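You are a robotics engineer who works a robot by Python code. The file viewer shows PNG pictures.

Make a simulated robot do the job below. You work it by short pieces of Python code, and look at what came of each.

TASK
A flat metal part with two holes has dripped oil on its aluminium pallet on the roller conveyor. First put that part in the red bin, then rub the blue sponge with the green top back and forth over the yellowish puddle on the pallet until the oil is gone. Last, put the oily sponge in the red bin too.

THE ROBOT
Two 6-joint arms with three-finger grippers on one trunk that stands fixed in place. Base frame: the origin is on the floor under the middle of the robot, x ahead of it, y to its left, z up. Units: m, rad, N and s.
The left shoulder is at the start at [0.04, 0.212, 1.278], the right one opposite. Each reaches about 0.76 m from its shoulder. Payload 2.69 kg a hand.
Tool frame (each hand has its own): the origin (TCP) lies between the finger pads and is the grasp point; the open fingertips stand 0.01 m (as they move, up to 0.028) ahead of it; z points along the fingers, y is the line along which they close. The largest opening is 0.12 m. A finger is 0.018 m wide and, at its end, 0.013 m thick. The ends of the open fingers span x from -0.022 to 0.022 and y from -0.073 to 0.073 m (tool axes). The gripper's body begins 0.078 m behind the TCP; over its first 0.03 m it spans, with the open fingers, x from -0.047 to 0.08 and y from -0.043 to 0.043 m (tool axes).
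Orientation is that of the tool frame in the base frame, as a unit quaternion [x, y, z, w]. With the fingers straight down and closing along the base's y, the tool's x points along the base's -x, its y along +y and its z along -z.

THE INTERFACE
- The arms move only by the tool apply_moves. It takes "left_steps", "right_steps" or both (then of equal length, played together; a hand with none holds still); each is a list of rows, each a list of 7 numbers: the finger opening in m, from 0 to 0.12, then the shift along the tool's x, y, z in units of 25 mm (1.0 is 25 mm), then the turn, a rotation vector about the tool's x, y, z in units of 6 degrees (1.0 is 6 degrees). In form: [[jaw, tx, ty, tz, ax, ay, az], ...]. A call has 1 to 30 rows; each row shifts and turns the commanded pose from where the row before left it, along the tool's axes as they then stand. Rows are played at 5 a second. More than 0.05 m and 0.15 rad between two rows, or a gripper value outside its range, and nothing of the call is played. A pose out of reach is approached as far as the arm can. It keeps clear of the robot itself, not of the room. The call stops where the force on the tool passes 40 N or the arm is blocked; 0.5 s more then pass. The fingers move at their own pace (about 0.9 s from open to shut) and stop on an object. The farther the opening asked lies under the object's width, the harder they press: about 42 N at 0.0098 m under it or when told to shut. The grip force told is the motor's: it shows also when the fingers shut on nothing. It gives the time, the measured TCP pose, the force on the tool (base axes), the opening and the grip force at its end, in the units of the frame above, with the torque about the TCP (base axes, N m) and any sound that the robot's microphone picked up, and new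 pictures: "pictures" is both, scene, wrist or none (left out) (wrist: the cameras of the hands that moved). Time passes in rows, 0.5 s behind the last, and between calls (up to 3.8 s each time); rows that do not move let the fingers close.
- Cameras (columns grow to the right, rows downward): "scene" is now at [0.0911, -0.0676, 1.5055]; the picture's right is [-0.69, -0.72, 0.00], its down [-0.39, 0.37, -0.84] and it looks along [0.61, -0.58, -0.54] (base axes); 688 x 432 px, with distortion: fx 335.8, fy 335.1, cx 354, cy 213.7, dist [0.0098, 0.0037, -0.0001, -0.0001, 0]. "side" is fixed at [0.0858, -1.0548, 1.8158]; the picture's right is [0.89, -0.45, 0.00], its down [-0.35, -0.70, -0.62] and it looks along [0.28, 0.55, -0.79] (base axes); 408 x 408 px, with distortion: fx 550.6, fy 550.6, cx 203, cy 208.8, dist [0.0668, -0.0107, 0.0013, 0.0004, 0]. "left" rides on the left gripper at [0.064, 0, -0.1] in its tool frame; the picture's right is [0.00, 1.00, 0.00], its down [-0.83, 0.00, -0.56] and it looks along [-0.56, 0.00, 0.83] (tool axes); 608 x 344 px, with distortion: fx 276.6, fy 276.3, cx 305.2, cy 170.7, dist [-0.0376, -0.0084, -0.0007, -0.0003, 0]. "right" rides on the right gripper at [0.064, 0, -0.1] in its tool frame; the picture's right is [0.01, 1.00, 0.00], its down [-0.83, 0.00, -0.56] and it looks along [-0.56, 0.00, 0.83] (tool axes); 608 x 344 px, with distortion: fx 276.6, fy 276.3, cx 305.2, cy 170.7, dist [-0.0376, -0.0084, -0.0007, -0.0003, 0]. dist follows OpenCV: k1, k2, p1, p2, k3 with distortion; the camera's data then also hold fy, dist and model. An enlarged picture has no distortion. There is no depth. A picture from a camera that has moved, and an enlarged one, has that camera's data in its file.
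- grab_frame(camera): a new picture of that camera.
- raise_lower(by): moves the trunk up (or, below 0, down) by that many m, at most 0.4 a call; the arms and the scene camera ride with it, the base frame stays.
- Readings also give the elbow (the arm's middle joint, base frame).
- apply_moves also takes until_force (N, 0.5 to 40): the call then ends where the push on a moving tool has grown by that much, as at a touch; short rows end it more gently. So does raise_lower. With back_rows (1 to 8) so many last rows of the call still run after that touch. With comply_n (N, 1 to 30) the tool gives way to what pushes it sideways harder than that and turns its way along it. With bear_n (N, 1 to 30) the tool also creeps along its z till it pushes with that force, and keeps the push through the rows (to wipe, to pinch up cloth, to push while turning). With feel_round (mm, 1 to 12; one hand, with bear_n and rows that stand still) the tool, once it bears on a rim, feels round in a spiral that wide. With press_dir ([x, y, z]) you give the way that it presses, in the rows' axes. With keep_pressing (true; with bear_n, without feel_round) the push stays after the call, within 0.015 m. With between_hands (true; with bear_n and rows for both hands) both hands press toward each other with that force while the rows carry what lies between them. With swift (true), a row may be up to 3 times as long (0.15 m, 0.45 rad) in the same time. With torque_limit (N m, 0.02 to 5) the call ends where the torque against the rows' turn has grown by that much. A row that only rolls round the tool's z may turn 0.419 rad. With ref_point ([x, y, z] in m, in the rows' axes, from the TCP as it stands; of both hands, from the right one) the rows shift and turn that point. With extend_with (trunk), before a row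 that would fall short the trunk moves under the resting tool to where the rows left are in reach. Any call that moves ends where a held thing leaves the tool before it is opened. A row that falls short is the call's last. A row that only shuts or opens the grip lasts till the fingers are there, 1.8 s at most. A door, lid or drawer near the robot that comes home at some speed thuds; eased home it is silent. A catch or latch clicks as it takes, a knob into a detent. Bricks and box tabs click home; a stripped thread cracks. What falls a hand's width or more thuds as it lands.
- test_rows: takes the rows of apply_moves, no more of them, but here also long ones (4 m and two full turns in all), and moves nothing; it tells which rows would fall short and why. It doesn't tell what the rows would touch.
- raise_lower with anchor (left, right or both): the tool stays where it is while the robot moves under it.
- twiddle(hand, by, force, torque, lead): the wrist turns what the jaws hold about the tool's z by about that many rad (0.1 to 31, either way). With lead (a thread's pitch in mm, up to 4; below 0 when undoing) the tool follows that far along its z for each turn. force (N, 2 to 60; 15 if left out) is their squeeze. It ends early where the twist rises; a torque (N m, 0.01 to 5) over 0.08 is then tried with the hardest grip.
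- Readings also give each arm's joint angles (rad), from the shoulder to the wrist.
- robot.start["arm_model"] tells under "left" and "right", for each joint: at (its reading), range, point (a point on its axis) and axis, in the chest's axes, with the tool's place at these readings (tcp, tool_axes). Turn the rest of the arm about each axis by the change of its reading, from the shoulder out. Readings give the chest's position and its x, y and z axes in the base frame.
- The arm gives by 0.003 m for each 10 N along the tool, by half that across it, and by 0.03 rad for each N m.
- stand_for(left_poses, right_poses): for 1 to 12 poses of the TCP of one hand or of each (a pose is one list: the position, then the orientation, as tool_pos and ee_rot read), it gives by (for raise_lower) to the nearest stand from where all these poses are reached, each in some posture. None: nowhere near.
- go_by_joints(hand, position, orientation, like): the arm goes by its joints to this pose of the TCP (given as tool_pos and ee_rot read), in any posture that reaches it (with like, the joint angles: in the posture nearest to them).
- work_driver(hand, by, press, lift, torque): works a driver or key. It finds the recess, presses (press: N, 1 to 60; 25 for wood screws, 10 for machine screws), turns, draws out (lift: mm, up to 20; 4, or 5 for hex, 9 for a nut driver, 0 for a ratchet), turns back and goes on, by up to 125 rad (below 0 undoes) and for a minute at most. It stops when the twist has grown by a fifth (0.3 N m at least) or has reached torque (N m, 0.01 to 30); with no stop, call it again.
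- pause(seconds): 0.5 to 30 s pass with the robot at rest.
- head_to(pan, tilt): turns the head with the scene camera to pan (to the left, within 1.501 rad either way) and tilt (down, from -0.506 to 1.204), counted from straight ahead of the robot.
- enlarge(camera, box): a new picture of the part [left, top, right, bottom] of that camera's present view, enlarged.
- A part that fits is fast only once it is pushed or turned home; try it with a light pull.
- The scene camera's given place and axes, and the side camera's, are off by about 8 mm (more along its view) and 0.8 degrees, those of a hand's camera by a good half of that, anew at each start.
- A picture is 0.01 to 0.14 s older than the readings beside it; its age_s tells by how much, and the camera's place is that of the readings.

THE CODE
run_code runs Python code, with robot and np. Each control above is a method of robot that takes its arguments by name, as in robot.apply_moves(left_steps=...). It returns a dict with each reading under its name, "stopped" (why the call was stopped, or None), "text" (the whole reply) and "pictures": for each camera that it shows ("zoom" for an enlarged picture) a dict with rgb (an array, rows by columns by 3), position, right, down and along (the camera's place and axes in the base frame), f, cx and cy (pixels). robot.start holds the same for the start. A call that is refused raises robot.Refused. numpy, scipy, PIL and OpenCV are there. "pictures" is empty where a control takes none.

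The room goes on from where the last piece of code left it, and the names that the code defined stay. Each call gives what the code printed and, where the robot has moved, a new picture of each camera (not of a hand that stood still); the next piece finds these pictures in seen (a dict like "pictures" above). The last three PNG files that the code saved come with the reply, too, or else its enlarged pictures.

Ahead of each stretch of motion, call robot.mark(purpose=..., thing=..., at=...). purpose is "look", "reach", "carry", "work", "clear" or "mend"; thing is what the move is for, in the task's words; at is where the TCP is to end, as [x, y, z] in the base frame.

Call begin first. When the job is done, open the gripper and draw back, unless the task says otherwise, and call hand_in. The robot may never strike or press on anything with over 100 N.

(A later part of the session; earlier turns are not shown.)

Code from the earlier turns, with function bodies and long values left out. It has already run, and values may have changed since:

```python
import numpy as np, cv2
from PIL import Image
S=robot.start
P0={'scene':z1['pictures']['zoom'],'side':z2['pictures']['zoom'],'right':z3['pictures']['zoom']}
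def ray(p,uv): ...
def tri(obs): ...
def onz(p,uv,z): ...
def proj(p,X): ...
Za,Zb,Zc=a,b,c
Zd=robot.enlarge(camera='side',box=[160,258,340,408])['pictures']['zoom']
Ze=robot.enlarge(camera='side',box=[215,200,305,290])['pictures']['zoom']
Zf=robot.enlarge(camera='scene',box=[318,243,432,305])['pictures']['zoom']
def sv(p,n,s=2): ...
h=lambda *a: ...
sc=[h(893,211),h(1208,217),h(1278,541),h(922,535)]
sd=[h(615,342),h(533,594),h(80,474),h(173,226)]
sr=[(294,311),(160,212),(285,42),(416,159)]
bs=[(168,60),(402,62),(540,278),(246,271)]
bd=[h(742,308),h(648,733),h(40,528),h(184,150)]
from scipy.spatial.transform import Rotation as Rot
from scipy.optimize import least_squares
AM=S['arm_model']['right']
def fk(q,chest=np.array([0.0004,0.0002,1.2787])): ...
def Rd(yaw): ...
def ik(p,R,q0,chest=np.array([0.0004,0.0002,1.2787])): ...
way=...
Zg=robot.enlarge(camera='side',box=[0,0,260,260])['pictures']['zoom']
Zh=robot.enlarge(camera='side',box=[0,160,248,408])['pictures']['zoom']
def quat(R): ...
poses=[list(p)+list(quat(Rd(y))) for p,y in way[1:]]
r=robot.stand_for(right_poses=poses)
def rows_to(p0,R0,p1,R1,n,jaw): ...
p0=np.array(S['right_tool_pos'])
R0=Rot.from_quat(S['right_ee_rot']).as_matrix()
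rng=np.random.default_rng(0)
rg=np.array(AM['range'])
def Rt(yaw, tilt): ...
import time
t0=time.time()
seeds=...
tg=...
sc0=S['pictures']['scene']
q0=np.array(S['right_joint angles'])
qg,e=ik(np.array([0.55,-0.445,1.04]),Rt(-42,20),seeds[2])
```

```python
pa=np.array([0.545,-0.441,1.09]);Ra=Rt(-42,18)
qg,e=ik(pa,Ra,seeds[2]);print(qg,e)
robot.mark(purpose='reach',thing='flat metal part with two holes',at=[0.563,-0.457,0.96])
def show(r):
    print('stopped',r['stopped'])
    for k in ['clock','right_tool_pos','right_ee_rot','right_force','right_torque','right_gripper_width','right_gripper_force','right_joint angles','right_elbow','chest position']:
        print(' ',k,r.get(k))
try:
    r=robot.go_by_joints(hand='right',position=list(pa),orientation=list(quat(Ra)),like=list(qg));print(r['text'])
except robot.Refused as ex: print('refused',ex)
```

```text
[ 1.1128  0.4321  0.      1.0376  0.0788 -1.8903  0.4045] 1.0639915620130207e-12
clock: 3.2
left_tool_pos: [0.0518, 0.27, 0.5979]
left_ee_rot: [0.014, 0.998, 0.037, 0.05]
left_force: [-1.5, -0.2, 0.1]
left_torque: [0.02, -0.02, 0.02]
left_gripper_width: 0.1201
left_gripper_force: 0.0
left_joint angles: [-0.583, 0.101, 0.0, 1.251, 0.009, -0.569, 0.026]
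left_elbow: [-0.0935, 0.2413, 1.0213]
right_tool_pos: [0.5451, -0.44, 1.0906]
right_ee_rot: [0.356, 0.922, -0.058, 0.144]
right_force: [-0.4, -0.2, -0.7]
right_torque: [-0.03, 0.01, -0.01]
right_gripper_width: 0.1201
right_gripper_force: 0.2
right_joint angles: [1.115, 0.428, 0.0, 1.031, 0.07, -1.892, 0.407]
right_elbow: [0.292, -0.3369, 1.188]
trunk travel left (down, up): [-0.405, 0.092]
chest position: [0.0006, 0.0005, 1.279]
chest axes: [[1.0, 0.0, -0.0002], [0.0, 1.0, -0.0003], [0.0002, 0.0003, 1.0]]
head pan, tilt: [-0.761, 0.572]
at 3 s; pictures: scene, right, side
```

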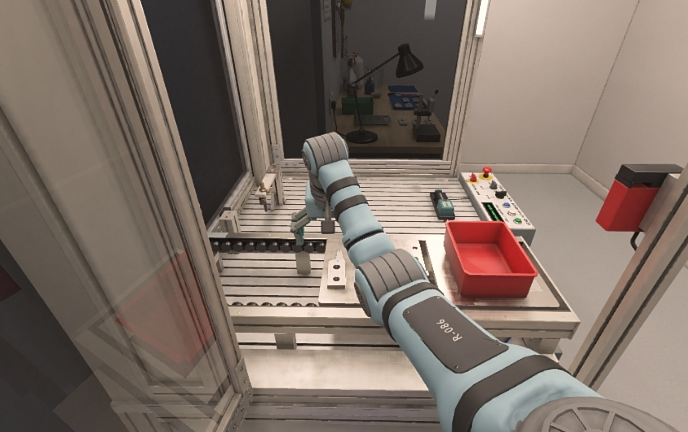

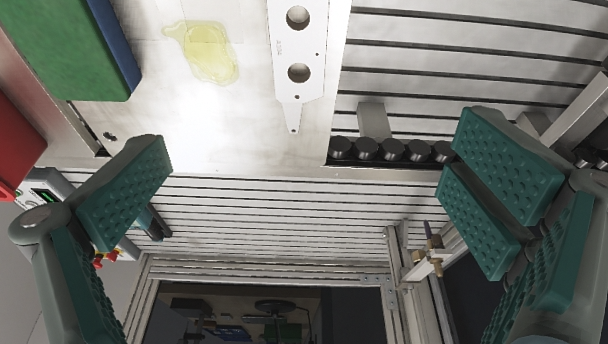

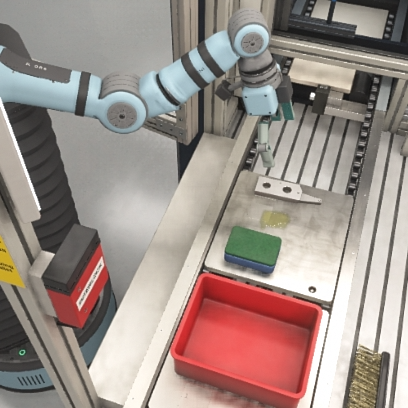

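```python
W1=seen['right']
Zi=robot.enlarge(camera='right',box=[150,0,400,145])['pictures']['zoom'];sv(Zi,'a.png')
Zj=robot.enlarge(camera='right',box=[410,90,608,290])['pictures']['zoom'];sv(Zj,'b.png')
Zk=robot.enlarge(camera='right',box=[0,110,200,290])['pictures']['zoom'];sv(Zk,'c.png')
for k,uv,uv0 in [('hole1',(297,16),(323,143)),('hole2',(298,72.5),(262,202.5)),('small',(297,96.5),(228.5,231.5)),('tip',(294,130.5),(166.5,276.5))]:
    print(k,tri([(W1,uv),(Za,uv0)]),onz(W1,uv,0.942),onz(Za,uv0,0.942))
```

```text
hole1 (array([ 0.5348, -0.4394,  0.9611]), [0.0005, 0.0005]) [ 0.5398 -0.4446  0.942 ] [ 0.5462 -0.4417  0.942 ]
hole2 (array([ 0.5682, -0.4696,  0.9589]), [0.0003, 0.0003]) [ 0.576  -0.4774  0.942 ] [ 0.579  -0.4724  0.942 ]
small (array([ 0.585 , -0.4867,  0.9587]), [0.0007, 0.0007]) [ 0.5944 -0.496   0.942 ] [ 0.5959 -0.49    0.942 ]
tip (array([ 0.6159, -0.5206,  0.9539]), [0.0012, 0.0012]) [ 0.6251 -0.5294  0.942 ] [ 0.6234 -0.5237  0.942 ]
at 3 s; pictures: a.png, b.png, c.png
```

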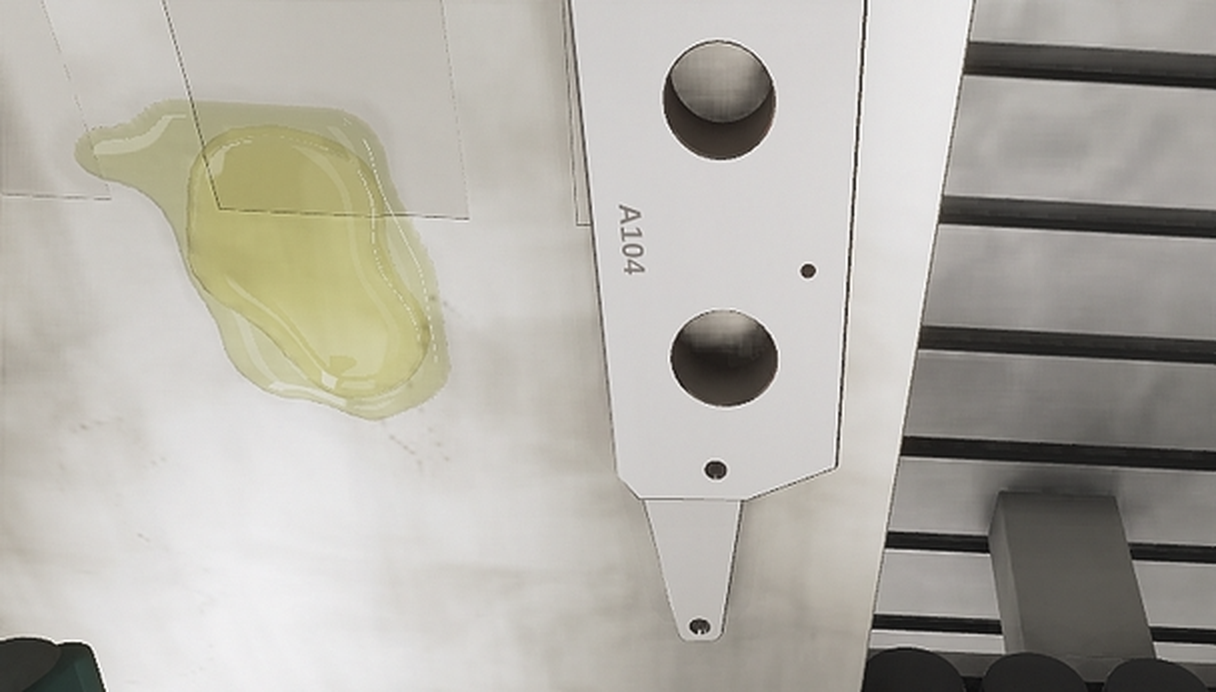

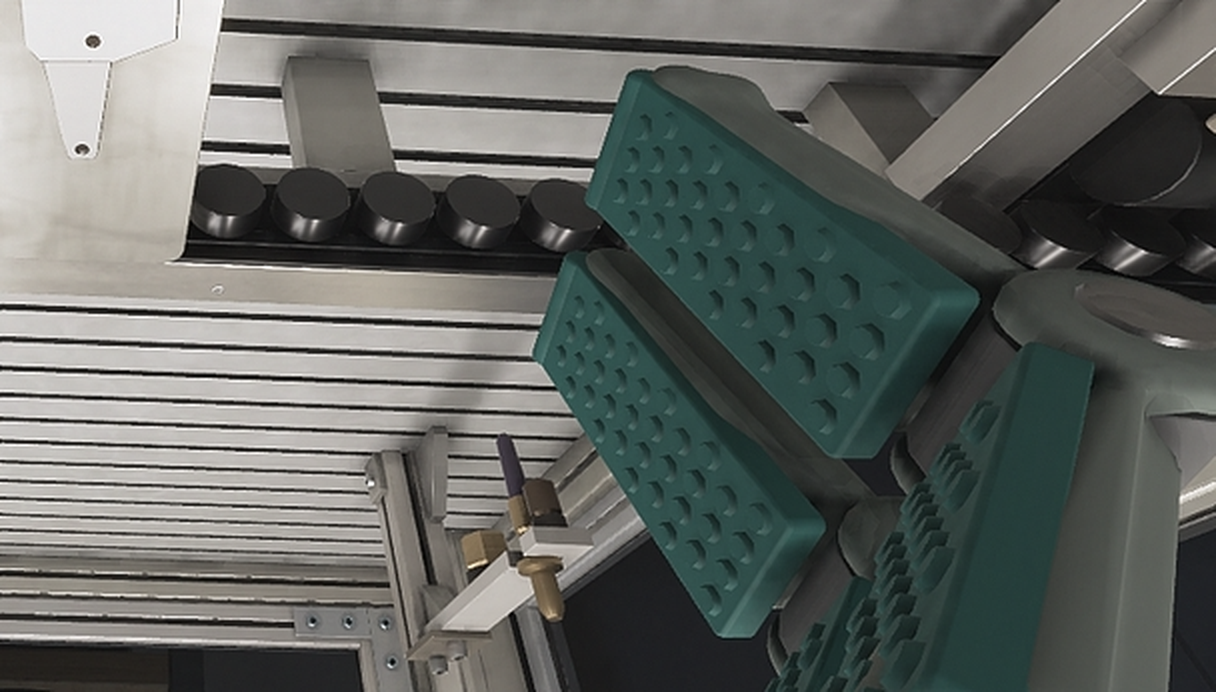

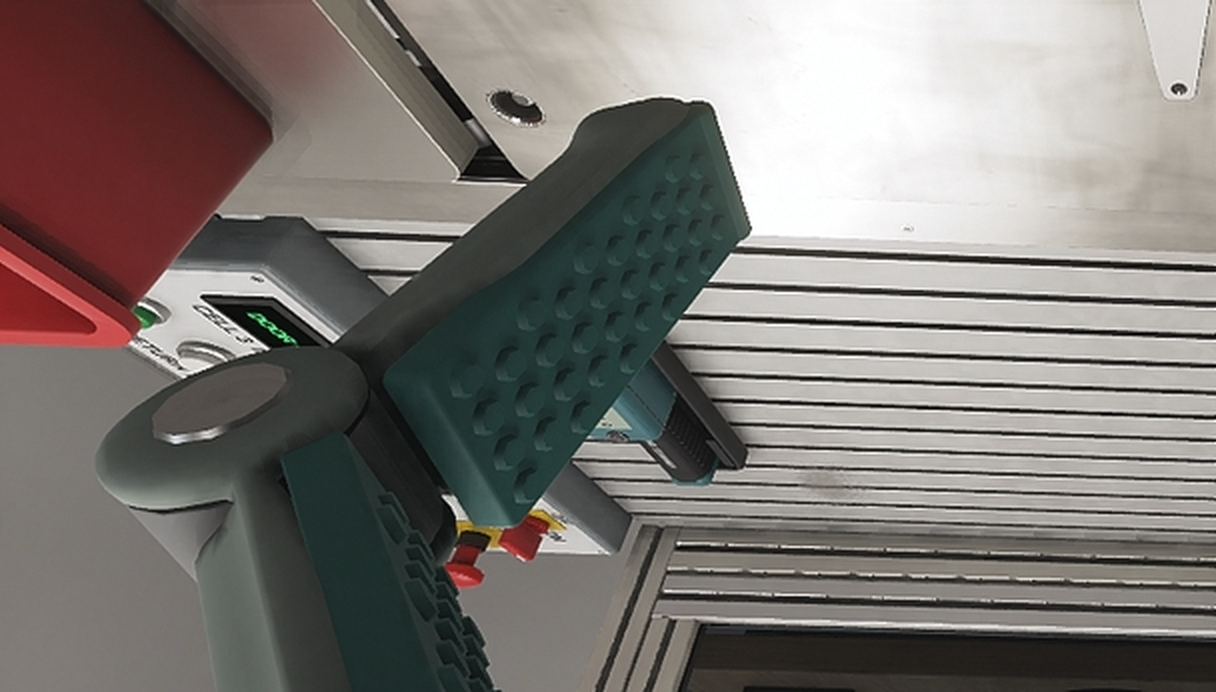

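```python
def pose(r): return np.array(r['right_tool_pos']),Rot.from_quat(r['right_ee_rot']).as_matrix()
T1=pose(r);T0=pose(S)
def camM(p): return np.array([p['right'],p['down'],p['along']]).T
def corr(p,d):
    M=camM(p);U,_,Vt=np.linalg.svd(M);M=U@Vt
    q=dict(p);q['position']=np.array(p['position'])+M@d[:3];M2=M@Rot.from_rotvec(d[3:]).as_matrix()
    q['right'],q['down'],q['along']=M2.T;return q
fing=[(Zj,h(628,72),(0.022,0.06,0.01)),(Zj,h(586,205),(0.004,0.06,0.01)),(Zj,h(566,254),(-0.004,0.06,0.01)),(Zj,h(533,358),(-0.022,0.06,0.01)),(Zk,h(712,103),(0.009,-0.06,0.01)),(Zk,h(751,232),(-0.009,-0.06,0.01))]
for p,uv,X in fing:
    o,d=ray(p,uv);o=T1[1].T@(o-T1[0]);d=T1[1].T@d
    print(X,o+d*(X[1]-o[1])/d[1],o+d*(X[2]-o[2])/d[2])
feat={
'hole1':[('c',Zf,h(220,487)),('s',P0['side'],(154.5,68.5)),('w',Za,(323,143)),('w',Zi,h(719.5,99.5))],
'hole2':[('c',Zf,h(223,341)),('s',P0['side'],(210,79.5)),('w',Za,(262,202.5)),('w',Zi,h(724,358))],
'small':[('c',Zf,h(234,267)),('s',P0['side'],(240,89)),('w',Za,(228.5,231.5)),('w',Zi,h(715.5,469.5))],
'tiny':[('c',Zf,h(151,398)),('s',P0['side'],(192.5,63)),('w',Za,(310.5,198.5)),('w',Zi,h(808,271))],
'tip':[('c',Zf,h(258,149)),('s',P0['side'],(299.5,110.5)),('w',Za,(166.5,276.5)),('w',Zi,h(699.5,626))],
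'l3fr':[('c',Zf,h(646,443)),('s',Ze,h(484,201)),('w',Zb,(450,301)),('w',Zi,h(219,208))],
'l3fl':[('c',Zf,h(438,445)),('s',Ze,h(527,63)),('w',Za,(215,106)),('w',Zi,h(468,219))],
'l3nr':[('c',Zf,h(649,605)),('s',Ze,h(288,152)),('w',Zb,(509,240))],
'l3nl':[('c',Zf,h(435,603)),('s',Ze,h(337,14)),('w',Za,(281,41))],
'spur':[('c',Zf,h(748,472)),('s',Ze,h(430,269)),('w',Zb,(428,261)),('w',Zi,h(76,152))],
'phole':[('c',Zf,h(1169,111)),('s',Zd,h(690,232)),('w',Zb,(105.5,286)),('w',Zk,h(516,106))],
'screw':[('c',P0['scene'],(344,50.5)),('s',P0['side'],(388.5,252.5)),('w',P0['right'],(203,271.5)),('w',Zk,h(908,229))],
}
for i in range(4): feat['sp%d'%i]=[('c',Zf,sc[i]),('s',Ze,sd[i]),('w',Zb,sr[i])]
for i in range(4): feat['bin%d'%i]=[('c',Zc,bs[i]),('s',Zd,bd[i])]
def ba(feat,known,verbose=True):
    names=list(feat);X0=np.array([tri([(p,uv) for _,p,uv in feat[n]])[0] for n in names])
    ci={'c':0,'s':1,'w':2}
    sig=np.array([[.004,.004,.007]+[np.radians(.5)]*3]*2+[[.0025,.0025,.004]+[np.radians(.3)]*3])
    def f(x):
        D=x[:18].reshape(3,6);X=x[18:].reshape(-1,3);res=list((D/sig).ravel())
        for n,Xi in zip(names,X):
            w=3 if n[:2] in('sp','bi') and n!='spur' else 1
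            for c,p,uv in feat[n]:
                res+=list((proj(corr(p,D[ci[c]]),Xi)-uv)/p['f']/0.001/w)
        for c,p,uv,Xw,s in known:
            res+=list((proj(corr(p,D[ci[c]]),Xw)-uv)/p['f']/s)
        return np.array(res)
    s=least_squares(f,np.r_[np.zeros(18),X0.ravel()],x_scale=0.01)
    D=s.x[:18].reshape(3,6);X=dict(zip(names,s.x[18:].reshape(-1,3)))
    if verbose:
        print('cost',s.cost,len(s.fun));print(D)
        for n in names: print(n,X[n])
        print(s.fun[-2*len(known):].round(1))
    return D,X
known=[('w',p,uv,T1[0]+T1[1]@np.array(X),0.008) for p,uv,X in fing]
D,X=ba(feat,known)
```

```text
(0.022, 0.06, 0.01) [ 0.0273  0.06   -0.0002] [0.0234 0.0662 0.01  ]
(0.004, 0.06, 0.01) [ 0.0098  0.06   -0.001 ] [0.0038 0.0667 0.01  ]
(-0.004, 0.06, 0.01) [ 0.002   0.06   -0.0003] [-0.0045  0.0662  0.01  ]
(-0.022, 0.06, 0.01) [-0.0153  0.06   -0.0009] [-0.0242  0.0667  0.01  ]
(0.009, -0.06, 0.01) [ 0.0122 -0.06    0.0051] [ 0.0097 -0.0628  0.01  ]
(-0.009, -0.06, 0.01) [-0.006  -0.06    0.0047] [-0.0095 -0.063   0.01  ]
cost 23.892549252594495 162
[[ 0.0008 -0.0016 -0.0018  0.0112  0.0082  0.0019]
 [ 0.0002 -0.0034  0.0033  0.0068 -0.0021 -0.0058]
 [-0.0002 -0.0013  0.0082 -0.0067 -0.0113 -0.005 ]]
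hole1 [ 0.5371 -0.4441  0.9625]
hole2 [ 0.5684 -0.4729  0.9624]
small [ 0.5843 -0.4899  0.9625]
tiny [ 0.566  -0.4516  0.9623]
tip [ 0.6144 -0.5237  0.9576]
l3fr [ 0.4968 -0.5213  0.9518]
l3fl [ 0.5258 -0.4921  0.951 ]
l3nr [ 0.4661 -0.4897  0.951 ]
l3nl [ 0.4947 -0.461   0.951 ]
spur [ 0.4767 -0.5296  0.9522]
phole [ 0.4905 -0.6854  0.9507]
screw [ 0.6061 -0.6513  0.9469]
sp0 [ 0.4877 -0.5829  0.9821]
sp1 [ 0.4421 -0.6281  0.9823]
sp2 [ 0.3761 -0.5601  0.9805]
sp3 [ 0.4203 -0.5164  0.9821]
bin0 [ 0.4536 -0.7514  1.0261]
bin1 [ 0.3435 -0.8633  1.0246]
bin2 [ 0.1983 -0.715   1.024 ]
bin3 [ 0.3081 -0.6042  1.026 ]
[ 0.2  0.2 -0.3 -0.1  0.   0.2 -0.3 -0.1  0.7 -0.   0.9 -0.2]
at 3 s; pictures: none, as the robot has not moved
```

```python
D2,X2=ba(feat,known[:1] and [(c,p,uv,Xw,1.0) for c,p,uv,Xw,s in known])
Zl=robot.enlarge(camera='side',box=[230,95,320,185])['pictures']['zoom'];
def over(p,pts,n,s=2,col=(255,0,0)):
    im=cv2.resize(p['rgb'],None,fx=s,fy=s,interpolation=cv2.INTER_LANCZOS4).copy()
    for X in pts:
        u=proj(p,X)*s+0.5*(s-1);cv2.circle(im,(int(round(u[0])),int(round(u[1]))),3,col,-1)
    Image.fromarray(im).save(n)
def tips(T,w=0.12,z=0.01):
    L=[(x,-(w/2+t),z) for x in(-.009,.009) for t in (0,.013)]+[(x,(w/2+t),z) for x in(-.022,-.004,.004,.022) for t in (0,.013)]
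    return [T[0]+T[1]@np.array(l) for l in L]
over(Zl,tips(T1),'a.png')
over(Zg,tips(T0),'b.png')
Zm=robot.enlarge(camera='scene',box=[270,185,385,260])['pictures']['zoom']
over(Zm,tips(T1),'c.png')
```

```text
cost 20.57020834499625 162
[[ 0.0021 -0.0031 -0.0019  0.0107  0.0072  0.0013]
 [ 0.0005 -0.0035  0.0027  0.0081 -0.0038 -0.0069]
 [-0.0021  0.0006  0.0051 -0.0031 -0.006  -0.0048]]
hole1 [ 0.5351 -0.4434  0.9657]
hole2 [ 0.5666 -0.4721  0.9653]
small [ 0.5825 -0.4891  0.9654]
tiny [ 0.5641 -0.4509  0.9653]
tip [ 0.6128 -0.5227  0.9603]
l3fr [ 0.4952 -0.5205  0.9549]
l3fl [ 0.5241 -0.4913  0.9541]
l3nr [ 0.4646 -0.4891  0.9539]
l3nl [ 0.4931 -0.4604  0.954 ]
spur [ 0.4751 -0.5289  0.9553]
phole [ 0.4895 -0.6844  0.953 ]
screw [ 0.6048 -0.65    0.9492]
sp0 [ 0.4864 -0.5821  0.9848]
sp1 [ 0.4411 -0.6274  0.985 ]
sp2 [ 0.375  -0.5599  0.9834]
sp3 [ 0.4191 -0.5161  0.9849]
bin0 [ 0.4527 -0.7503  1.0283]
bin1 [ 0.3431 -0.8623  1.0267]
bin2 [ 0.198  -0.7144  1.0263]
bin3 [ 0.3073 -0.6036  1.0284]
[-0. -0. -0. -0. -0. -0. -0. -0.  0. -0.  0. -0.]
at 3 s; pictures: a.png, b.png, c.png
```

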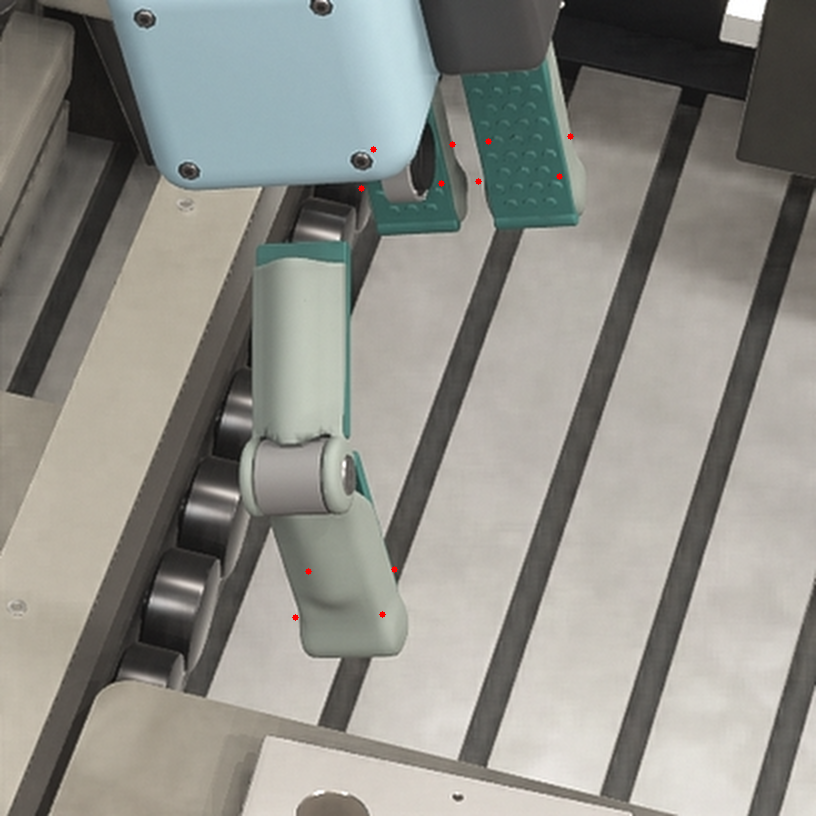

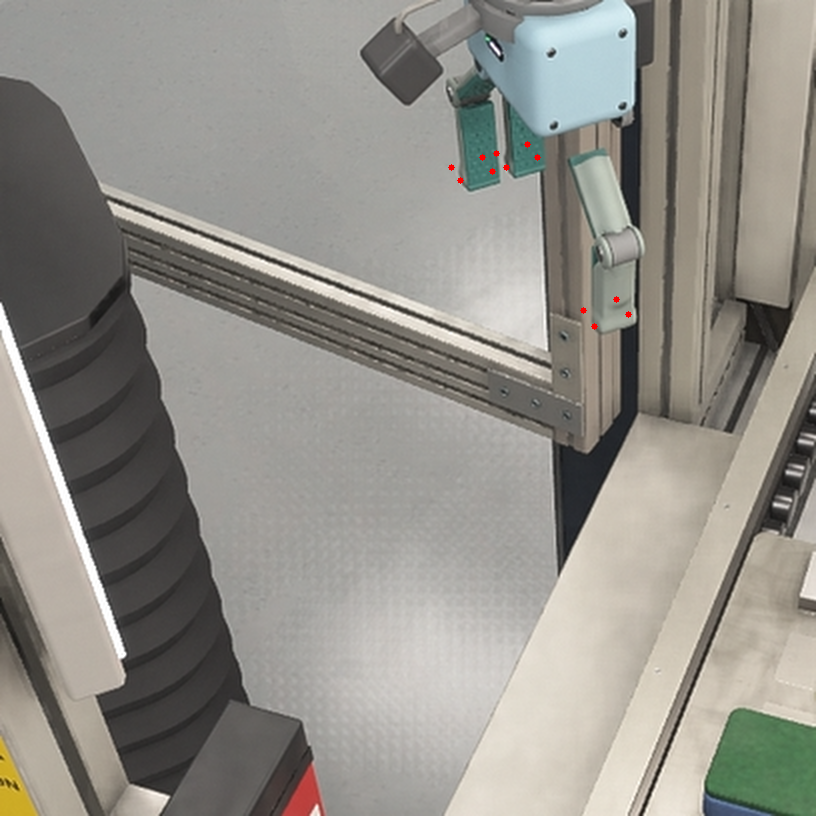

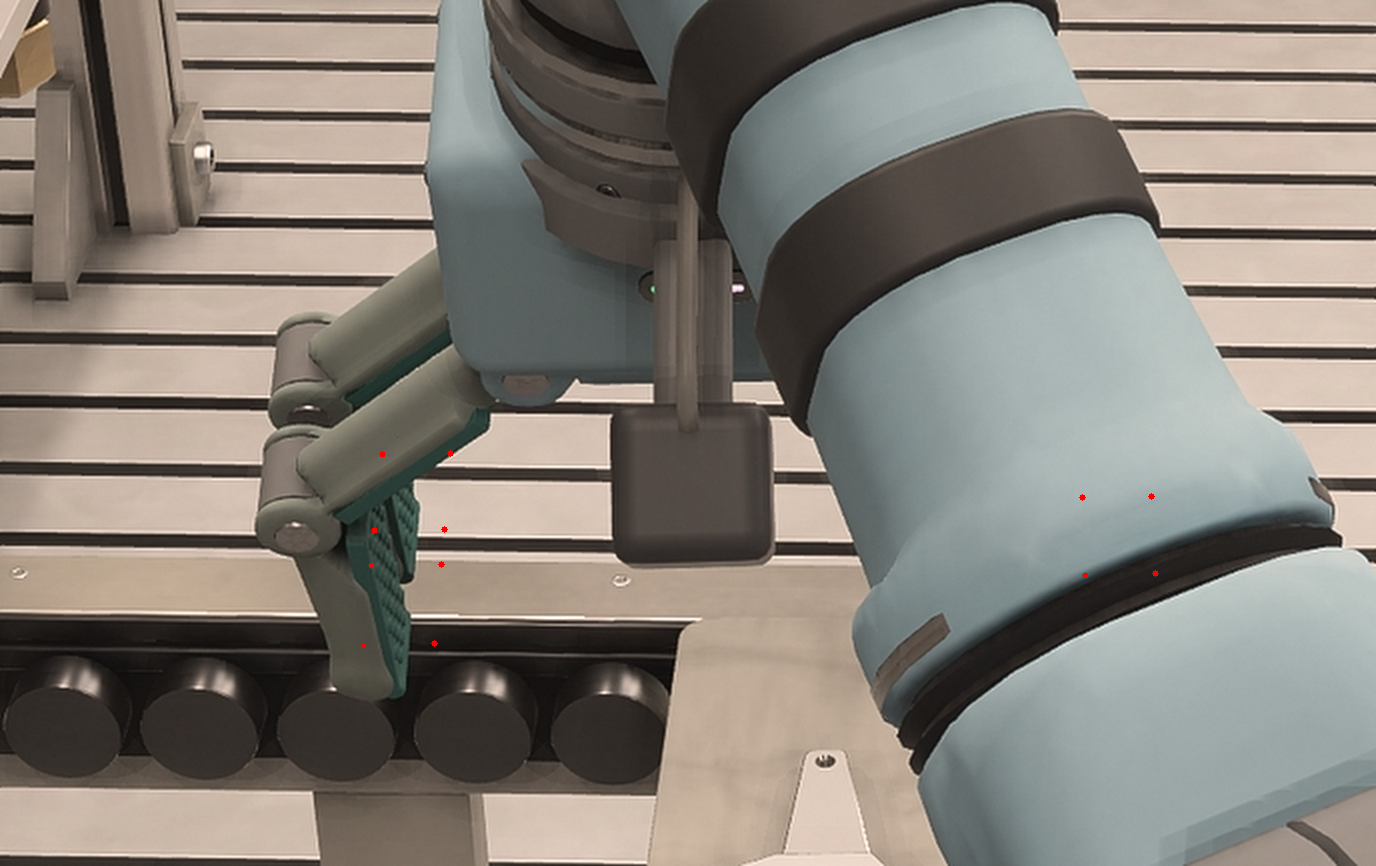

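```python
W=lambda T,X:T[0]+T[1]@np.array(X)
k2=[('s',Zl,h(379,234),W(T1,(.022,.06,.01)),.0015),('s',Zl,h(460,231),W(T1,(.004,.06,.01)),.0015),('s',Zl,h(496,227),W(T1,(-.004,.06,.01)),.0015),('s',Zl,h(578,225),W(T1,(-.022,.06,.01)),.0015),
('s',Zl,h(303,657),W(T1,(.009,-.073,.01)),.002),('s',Zl,h(395,656),W(T1,(-.009,-.073,.01)),.002),
('s',Zg,h(470,190),W(T0,(.022,.06,.01)),.002),('s',Zg,h(498,183),W(T0,(.004,.06,.01)),.002),('s',Zg,h(515,176),W(T0,(-.004,.06,.01)),.002),
('c',Zm,h(404,696),W(T1,(.022,.06,.01)),.002),('c',Zm,h(410,620),W(T1,(.004,.06,.01)),.002),('c',Zm,h(413,580),W(T1,(-.004,.06,.01)),.002)]
D,X=ba(feat,known+k2)
Zic=corr(Zi,D[2]);zt=X['hole2'][2]
e=[onz(Zic,h(*u),zt) for u in [(571,0),(617,472),(863,0),(837,466)]]
print(np.array(e));
for a,b in[(0,1),(2,3)]:
    d=e[b]-e[a];print(np.degrees(np.arctan2(d[1],d[0])))
n=np.array([np.sin(np.radians(43)),np.cos(np.radians(43)),0]);print([x@n for x in e])
```

```text
cost 27.018269637819753 186
[[ 0.0001 -0.002  -0.0035  0.0107  0.0089  0.0003]
 [-0.0016 -0.0006  0.0055  0.008   0.     -0.0099]
 [-0.     -0.0013  0.0083 -0.0058 -0.0122 -0.0058]]
hole1 [ 0.5373 -0.4444  0.9616]
hole2 [ 0.5686 -0.4732  0.9616]
small [ 0.5845 -0.4902  0.9618]
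tiny [ 0.5663 -0.4519  0.9614]
tip [ 0.6146 -0.524   0.957 ]
l3fr [ 0.4968 -0.5217  0.9512]
l3fl [ 0.5259 -0.4925  0.9503]
l3nr [ 0.4662 -0.4901  0.9499]
l3nl [ 0.4949 -0.4614  0.95  ]
spur [ 0.4766 -0.53    0.9517]
phole [ 0.4904 -0.6859  0.9505]
screw [ 0.6062 -0.6516  0.9466]
sp0 [ 0.4878 -0.5834  0.9815]
sp1 [ 0.4422 -0.6287  0.9817]
sp2 [ 0.3761 -0.5609  0.9795]
sp3 [ 0.4204 -0.517   0.9811]
bin0 [ 0.4535 -0.752   1.0262]
bin1 [ 0.3434 -0.8641  1.0251]
bin2 [ 0.1981 -0.7166  1.0238]
bin3 [ 0.308  -0.6056  1.0253]
[ 0.2  0.3 -0.3 -0.   0.1  0.3 -0.3 -0.   0.6 -0.   0.8 -0.2 -0.  -0.1
 -0.  -0.2  0.   0.1  0.1 -0.2  0.6  0.6  0.2  0.6 -0.7  0.6  0.4 -0.1
 -0.5  0.8 -0.4 -0.1 -0.3 -0.6 -0.3  0.1]
[[ 0.5139 -0.4508  0.9616]
 [ 0.5727 -0.5047  0.9616]
 [ 0.5411 -0.4205  0.9616]
 [ 0.5991 -0.4727  0.9616]]
-42.5403478722884
-41.98263297672546
[np.float64(0.020799257067339906), np.float64(0.02143923225815335), np.float64(0.061479639871544), np.float64(0.06286617096105925)]
at 3 s; pictures: none, as the robot has not moved
```

```python
from scipy.spatial.transform import Slerp
def mkrows(T,poses,jaws):
    p,R=T;out=[]
    for (p1,R1),j in zip(poses,jaws):
        out.append([float(j)]+list(R.T@(np.array(p1)-p)/0.025)+list(np.degrees(Rot.from_matrix(R.T@R1).as_rotvec())/6));p,R=np.array(p1),R1
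    return out
def ease(n):
    t=np.arange(1,n+1)/n;return 0.35*t+0.65*(0.5-0.5*np.cos(np.pi*t))
def line(T,p1,R1,n):
    sl=Slerp([0,1],Rot.from_matrix([T[1],R1]))
    return [(T[0]*(1-s)+np.array(p1)*s,sl(min(s,1)).as_matrix()) for s in ease(n)]
T=pose(r)
Rg=Rt(-42.3,18)
ps=line(T,(0.555,-0.4606,1.005),Rg,6)
rows=mkrows(T,ps,[0.062]*6)
print(robot.test_rows(right_steps=rows)['text'])
r=robot.apply_moves(right_steps=rows,pictures='wrist');show(r)
T2=pose(r)
Zn=robot.enlarge(camera='right',box=[170,0,440,200])['pictures']['zoom'];sv(Zn,'a.png')
Zo=robot.enlarge(camera='side',box=[240,140,330,230])['pictures']['zoom'];sv(Zo,'b.png')
```

```text
every row is in reach
stopped None
  clock 4.7
  right_tool_pos [0.5557, -0.4629, 1.0029]
  right_ee_rot [0.355, 0.922, -0.057, 0.146]
  right_force [0.5, 0.1, -0.3]
  right_torque [-0.04, 0.0, -0.01]
  right_gripper_width 0.0621
  right_gripper_force 0.0
  right_joint angles [1.044, 0.438, 0.0, 0.789, 0.098, -1.578, 0.4]
  right_elbow [0.2825, -0.3343, 1.1725]
  chest position [0.0005, 0.0, 1.279]
at 5 s; pictures: scene, right, side, a.png, b.png
```

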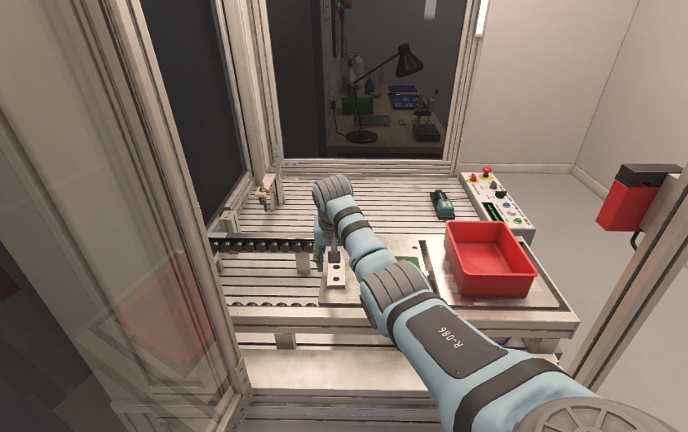

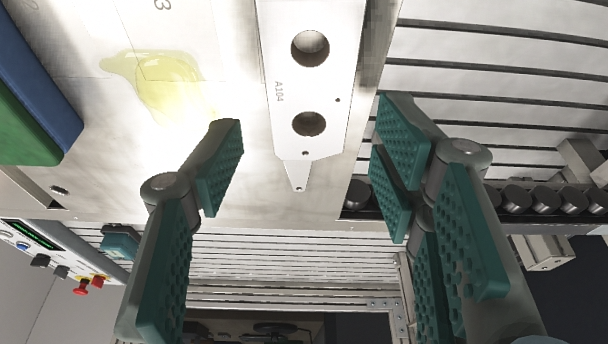

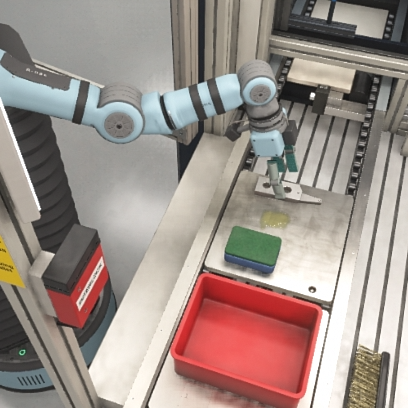

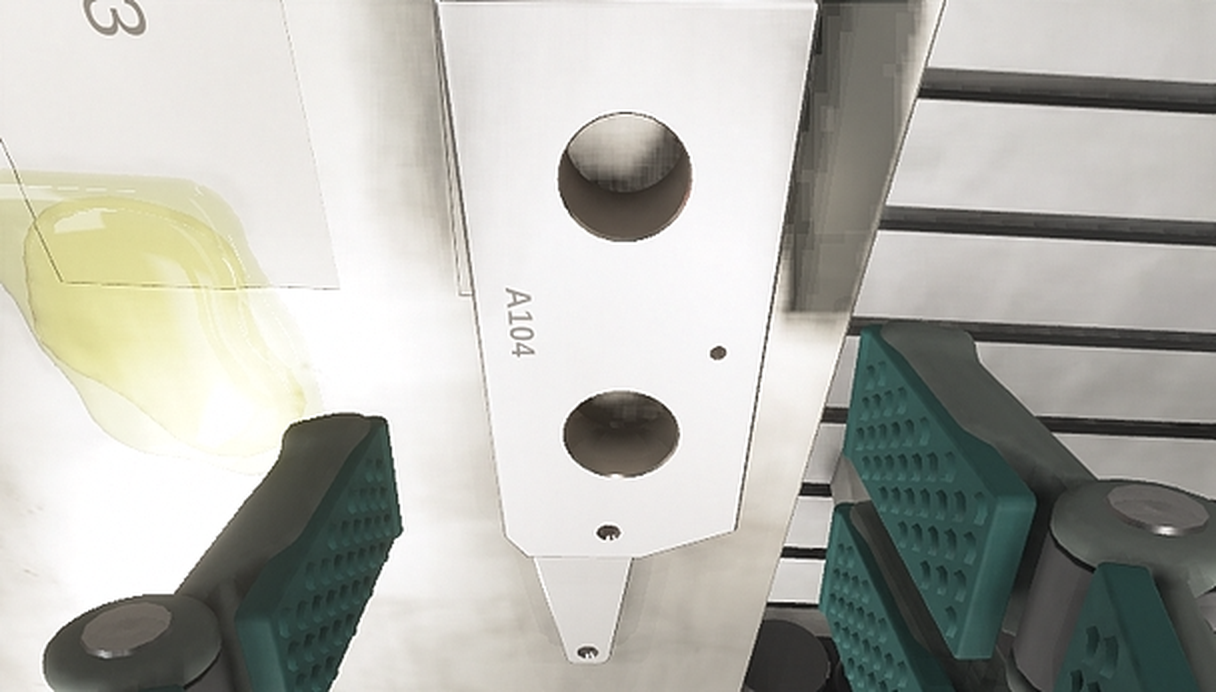

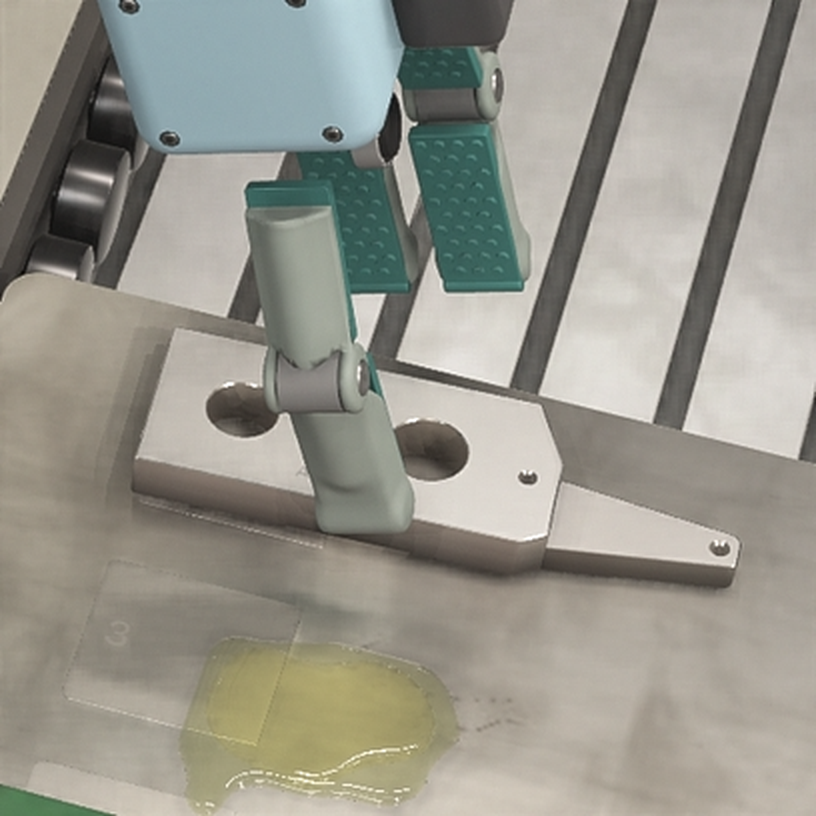

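```python
for k,uv in [('hole1',h(625,177)),('hole2',h(621,434)),('small',h(608.5,532)),('tiny',h(718,353)),('tip',h(587.5,652)),('l3fr',h(62,282)),('l3fl',h(338,289))]:
    print(k,proj(corr(Zn,D[2]),X[k])*2+.5,uv*2+.5)
    feat[k].append(('w',Zn,uv))
D,X=ba(feat,known+k2)
Znc=corr(Zn,D[2])
for uv,Xf in [(h(862,330),(.022,.031)),(h(843,455),(.004,.031)),(h(833,509),(-.004,.031)),(h(821,606),(-.022,.031)),(h(388,420),(.009,-.031)),(h(402,528),(-.009,-.031))]:
    o,d=ray(Znc,uv);o=T2[1].T@(o-T2[0]);d=T2[1].T@d
    print(Xf,o+d*(Xf[1]-o[1])/d[1],o+d*(Xf[0]-o[0])/d[0])
zt=X['hole2'][2]
e=[onz(Znc,h(*u),zt) for u in [(438,3),(505,533),(817,3),(736,529)]]
print(np.array(e)); print([ (T2[1].T@(x-T2[0])).round(4) for x in e])
Zoc=corr(Zo,D[1])
for uv,Xf in [(h(445,292),(-.004,.031)),(h(522,290),(-.022,.031)),(h(408,292),(.004,.031))]:
    o,d=ray(Zoc,uv);o=T2[1].T@(o-T2[0]);d=T2[1].T@d
    print(Xf,o+d*(Xf[1]-o[1])/d[1])
print(pose(robot.grab_frame(camera='right')) if 0 else '', seen['right']['position'],Zn['position'])
```

```text
hole1 [626.9215 185.4714] [625. 177.]
hole2 [621.8035 441.6628] [621. 434.]
small [609.3772 538.6895] [608.5 532. ]
tiny [720.283  359.9624] [718. 353.]
tip [588.3247 656.6753] [587.5 652. ]
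l3fr [ 59.6485 286.8116] [ 62. 282.]
l3fl [338.9647 296.4192] [338. 289.]
cost 35.209411984623266 200
[[ 0.0005 -0.0034 -0.0078  0.0085  0.009  -0.002 ]
 [-0.0018 -0.0015  0.0011  0.0059 -0.0005 -0.0082]
 [-0.0002 -0.0003  0.0074 -0.0008 -0.0124 -0.007 ]]
hole1 [ 0.537  -0.4449  0.9591]
hole2 [ 0.5689 -0.474   0.9591]
small [ 0.5848 -0.4911  0.9596]
tiny [ 0.5665 -0.4525  0.9591]
tip [ 0.6148 -0.5249  0.9552]
l3fr [ 0.496  -0.5227  0.9497]
l3fl [ 0.5252 -0.4933  0.9484]
l3nr [ 0.4653 -0.491   0.9485]
l3nl [ 0.4941 -0.4621  0.9484]
spur [ 0.4755 -0.5309  0.9507]
phole [ 0.4895 -0.6873  0.9496]
screw [ 0.606 -0.653  0.945]
sp0 [ 0.4872 -0.5845  0.9804]
sp1 [ 0.4414 -0.6301  0.9809]
sp2 [ 0.3749 -0.5621  0.9788]
sp3 [ 0.4194 -0.5179  0.9801]
bin0 [ 0.4525 -0.7539  1.0258]
bin1 [ 0.3418 -0.8663  1.0253]
bin2 [ 0.1957 -0.7183  1.0244]
bin3 [ 0.3063 -0.6069  1.0253]
[-0.2  0.1 -0.6 -0.3 -0.2 -0.  -0.4 -0.3  1.4 -0.4  1.4 -0.6 -0.1 -0.7
 -0.1 -0.8 -0.1 -0.5 -0.1 -0.8  0.7  0.1  0.2  0.  -0.4  0.7  0.6  0.
 -0.2  0.9 -0.4 -0.6 -0.3 -1.  -0.3 -0.3]
(0.022, 0.031) [0.0222 0.031  0.0237] [0.022  0.0311 0.0242]
(0.004, 0.031) [0.005  0.031  0.0235] [0.004  0.0315 0.0255]
(-0.004, 0.031) [-0.0039  0.031   0.0243] [-0.004   0.031   0.0245]
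(-0.022, 0.031) [-0.0195  0.031   0.0226] [-0.022   0.0319  0.0262]
(0.009, -0.031) [ 0.009  -0.031   0.0248] [ 0.009  -0.031   0.0248]
(-0.009, -0.031) [-0.0075 -0.031   0.0242] [-0.009  -0.0317  0.0267]
[[ 0.5086 -0.4471  0.9591]
 [ 0.5728 -0.5059  0.9591]
 [ 0.5363 -0.4163  0.9591]
 [ 0.5998 -0.4736  0.9591]]
[array([ 0.0569, -0.0199,  0.0276]), array([-0.026 , -0.0203,  0.0545]), array([0.057 , 0.0216, 0.0275]), array([-0.0244,  0.0218,  0.054 ])]
(-0.004, 0.031) [-0.0049  0.031   0.0261]
(-0.022, 0.031) [-0.0226  0.031   0.0259]
(0.004, 0.031) [0.0037 0.031  0.026 ]
 [ 0.4883 -0.4009  1.0774] [ 0.4883 -0.4009  1.0774]
at 5 s; pictures: none, as the robot has not moved
```

```python
qn=np.array(r['right_joint angles'])
U=np.array([1,-1,0])/2**.5;V=np.array([1,1,0])/2**.5
Bc=np.mean([X['bin%d'%i] for i in range(4)],0);print('bin',Bc,Bc@U,Bc@V,[((X['bin%d'%i]-Bc)@U,(X['bin%d'%i]-Bc)@V) for i in range(4)])
for tl in [13,14,15,16]:
    print(tl,*ik(np.array([0.556,-0.4615,0.983]),Rt(-42.3,tl),qn))
for du,dv in [(-0.03,0.02),(-0.03,0),(-0.03,-0.02),(-0.02,-0.02),(-0.04,-0.02),(0.0,0.01),(0.02,0.01)]:
  for z in [0.988,1.08]:
    p=Bc+du*U+dv*V;p[2]=z
    for tl in range(8,40,1):
        qq,e=ik(p,Rt(-45,tl),np.array([0.9,1.1,0,0.6,0.6,-1.3,-0.1]))
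        if e<1e-4 and qq[3]>0.42: print(du,dv,p,tl,qq.round(2));break
```

```text
bin [ 0.3241 -0.7363  1.0252] 0.7498106950876909 -0.29151426900155275 [(np.float64(0.1032252797386775), np.float64(0.07841864396615707)), (np.float64(0.10443406767746093), np.float64(-0.07940263671782187)), (np.float64(-0.10352584377488527), np.float64(-0.07798134297555853)), (np.float64(-0.10413350364125326), np.float64(0.07896533572722354))]
13 [ 1.1919  0.4272  0.      0.4285  0.0766 -1.4377  0.3526] 2.2149106057979894e-08
14 [ 1.1421  0.429   0.      0.5242  0.0882 -1.471   0.3653] 9.248951099295147e-13
15 [ 1.1039  0.4304  0.      0.5965  0.0951 -1.4914  0.3767] 3.6498045913115393e-10
16 [ 1.0714  0.4314  0.      0.6568  0.0994 -1.5052  0.3873] 4.322595704744298e-13
-0.03 0.02 [ 0.317 -0.701  0.988] 10 [ 0.84  1.1   0.    0.47  0.66 -1.47 -0.13]
-0.03 0.02 [ 0.317 -0.701  1.08 ] 9 [ 1.15  1.12  0.    0.51  0.42 -1.71 -0.18]
-0.03 0 [ 0.3029 -0.7151  0.988 ] 12 [ 0.75  1.15  0.    0.5   0.76 -1.42 -0.15]
-0.03 0 [ 0.3029 -0.7151  1.08  ] 10 [ 1.19  1.15  0.    0.44  0.4  -1.66 -0.24]
-0.03 -0.02 [ 0.2887 -0.7293  0.988 ] 14 [ 0.67  1.19  0.    0.49  0.86 -1.37 -0.18]
-0.03 -0.02 [ 0.2887 -0.7293  1.08  ] 12 [ 1.14  1.2   0.    0.45  0.47 -1.63 -0.26]
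-0.02 -0.02 [ 0.2958 -0.7363  0.988 ] 17 [ 0.64  1.19  0.    0.51  0.89 -1.31 -0.17]
-0.02 -0.02 [ 0.2958 -0.7363  1.08  ] 15 [ 1.08  1.21  0.    0.48  0.54 -1.58 -0.24]
-0.04 -0.02 [ 0.2816 -0.7222  0.988 ] 11 [ 0.71  1.19  0.    0.47  0.82 -1.43 -0.19]
-0.04 -0.02 [ 0.2816 -0.7222  1.08  ] 10 [ 1.06  1.22  0.    0.51  0.54 -1.68 -0.23]
0.0 0.01 [ 0.3311 -0.7293  0.988 ] 19 [ 0.81  1.11  0.    0.45  0.72 -1.28 -0.16]
0.0 0.01 [ 0.3311 -0.7293  1.08  ] 17 [ 1.2   1.13  0.    0.42  0.41 -1.52 -0.22]
0.02 0.01 [ 0.3453 -0.7434  0.988 ] 25 [ 0.78  1.11  0.    0.44  0.76 -1.16 -0.17]
0.02 0.01 [ 0.3453 -0.7434  1.08  ] 23 [ 1.11  1.14  0.    0.48  0.51 -1.42 -0.19]
at 5 s; pictures: none, as the robot has not moved
```

```python
robot.mark(purpose='reach',thing='flat metal part with two holes',at=[0.5562,-0.4623,0.9828])
Rg=Rt(-42.3,15)
rows=mkrows(T2,line(T2,(0.5562,-0.4623,0.9828),Rg,4),[0.058]*4)
r=robot.apply_moves(right_steps=rows,until_force=4,pictures='none');show(r)
if r['stopped'] is None and abs(r['right_tool_pos'][2]-0.9828)<0.0015:
    r=robot.apply_moves(right_steps=[[0.028,0,0,0,0,0,0]],pictures='wrist');show(r)
Zo=robot.enlarge(camera='side',box=[240,140,330,230])['pictures']['zoom'];sv(Zo,'b.png')
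```

```text
stopped None
  clock 6.1
  right_tool_pos [0.5576, -0.4617, 0.9842]
  right_ee_rot [0.359, 0.924, -0.045, 0.122]
  right_force [-0.4, -0.6, -0.4]
  right_torque [0.04, 0.03, 0.04]
  right_gripper_width 0.058
  right_gripper_force 0.1
  right_joint angles [1.11, 0.431, 0.0, 0.585, 0.098, -1.485, 0.374]
  right_elbow [0.2892, -0.3375, 1.1836]
  chest position [0.0006, 0.0002, 1.279]
stopped None
  clock 6.8
  right_tool_pos [0.5577, -0.4618, 0.9839]
  right_ee_rot [0.359, 0.924, -0.045, 0.122]
  right_force [-0.1, 0.3, -0.5]
  right_torque [0.01, 0.02, 0.02]
  right_gripper_width 0.0419
  right_gripper_force 41.4
  right_joint angles [1.114, 0.431, 0.0, 0.579, 0.098, -1.482, 0.374]
  right_elbow [0.2909, -0.3353, 1.1834]
  chest position [0.0005, 0.0001, 1.279]
at 7 s; pictures: scene, right, side, b.png
```

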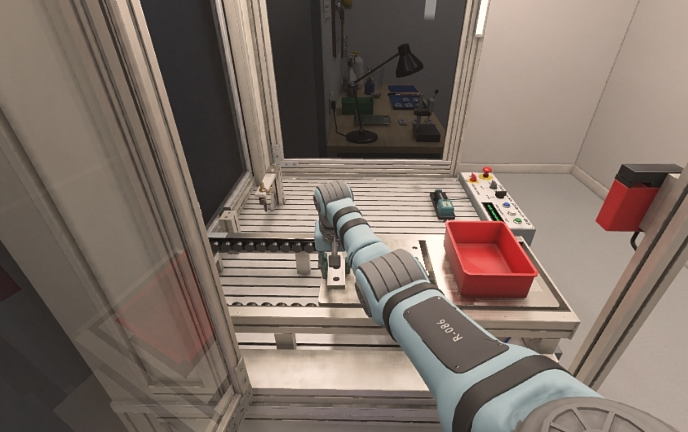

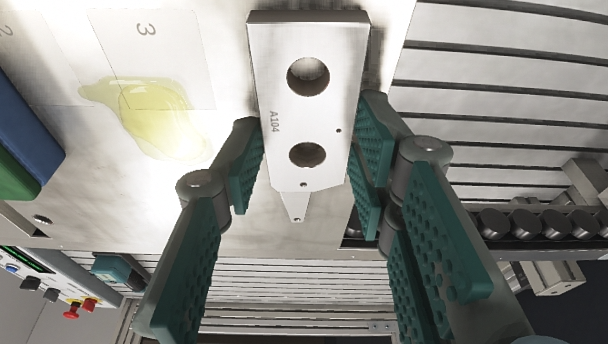

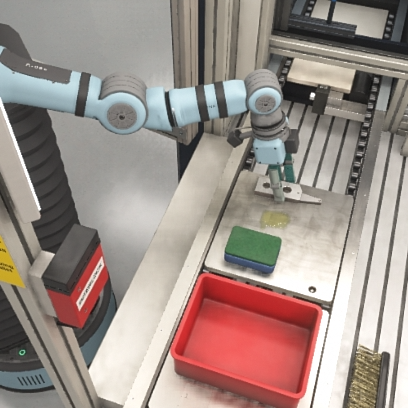

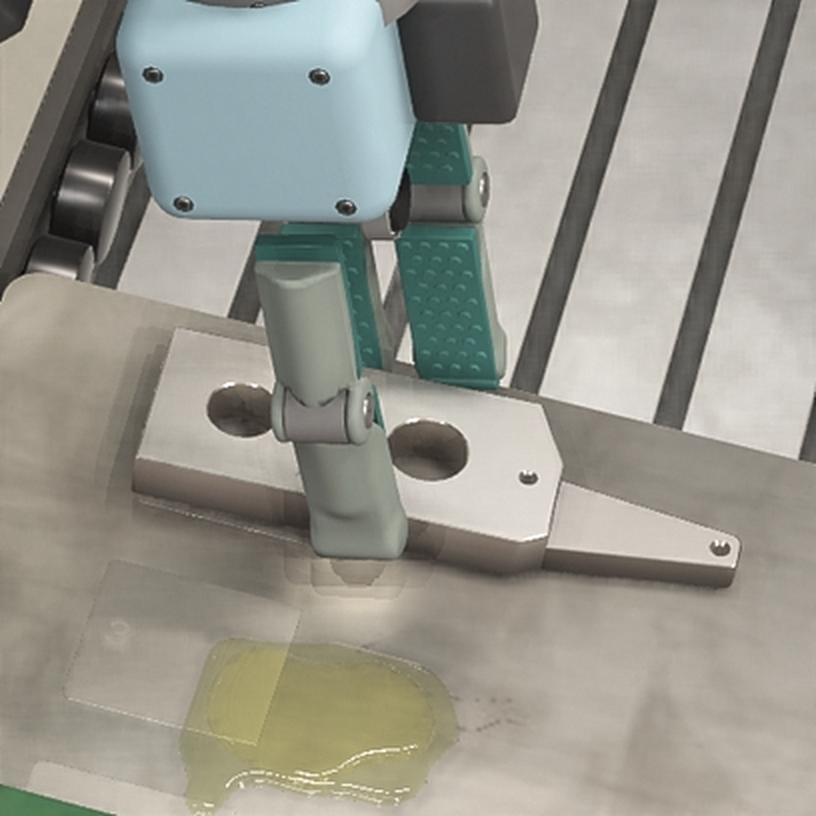

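```python
T3=pose(r)
Zp=robot.enlarge(camera='right',box=[215,70,405,190])['pictures']['zoom'];sv(Zp,'a.png')
Zq=robot.enlarge(camera='right',box=[160,0,440,230])['pictures']['zoom'];sv(Zq,'b.png')
```

```text
at 7 s; pictures: a.png, b.png
```

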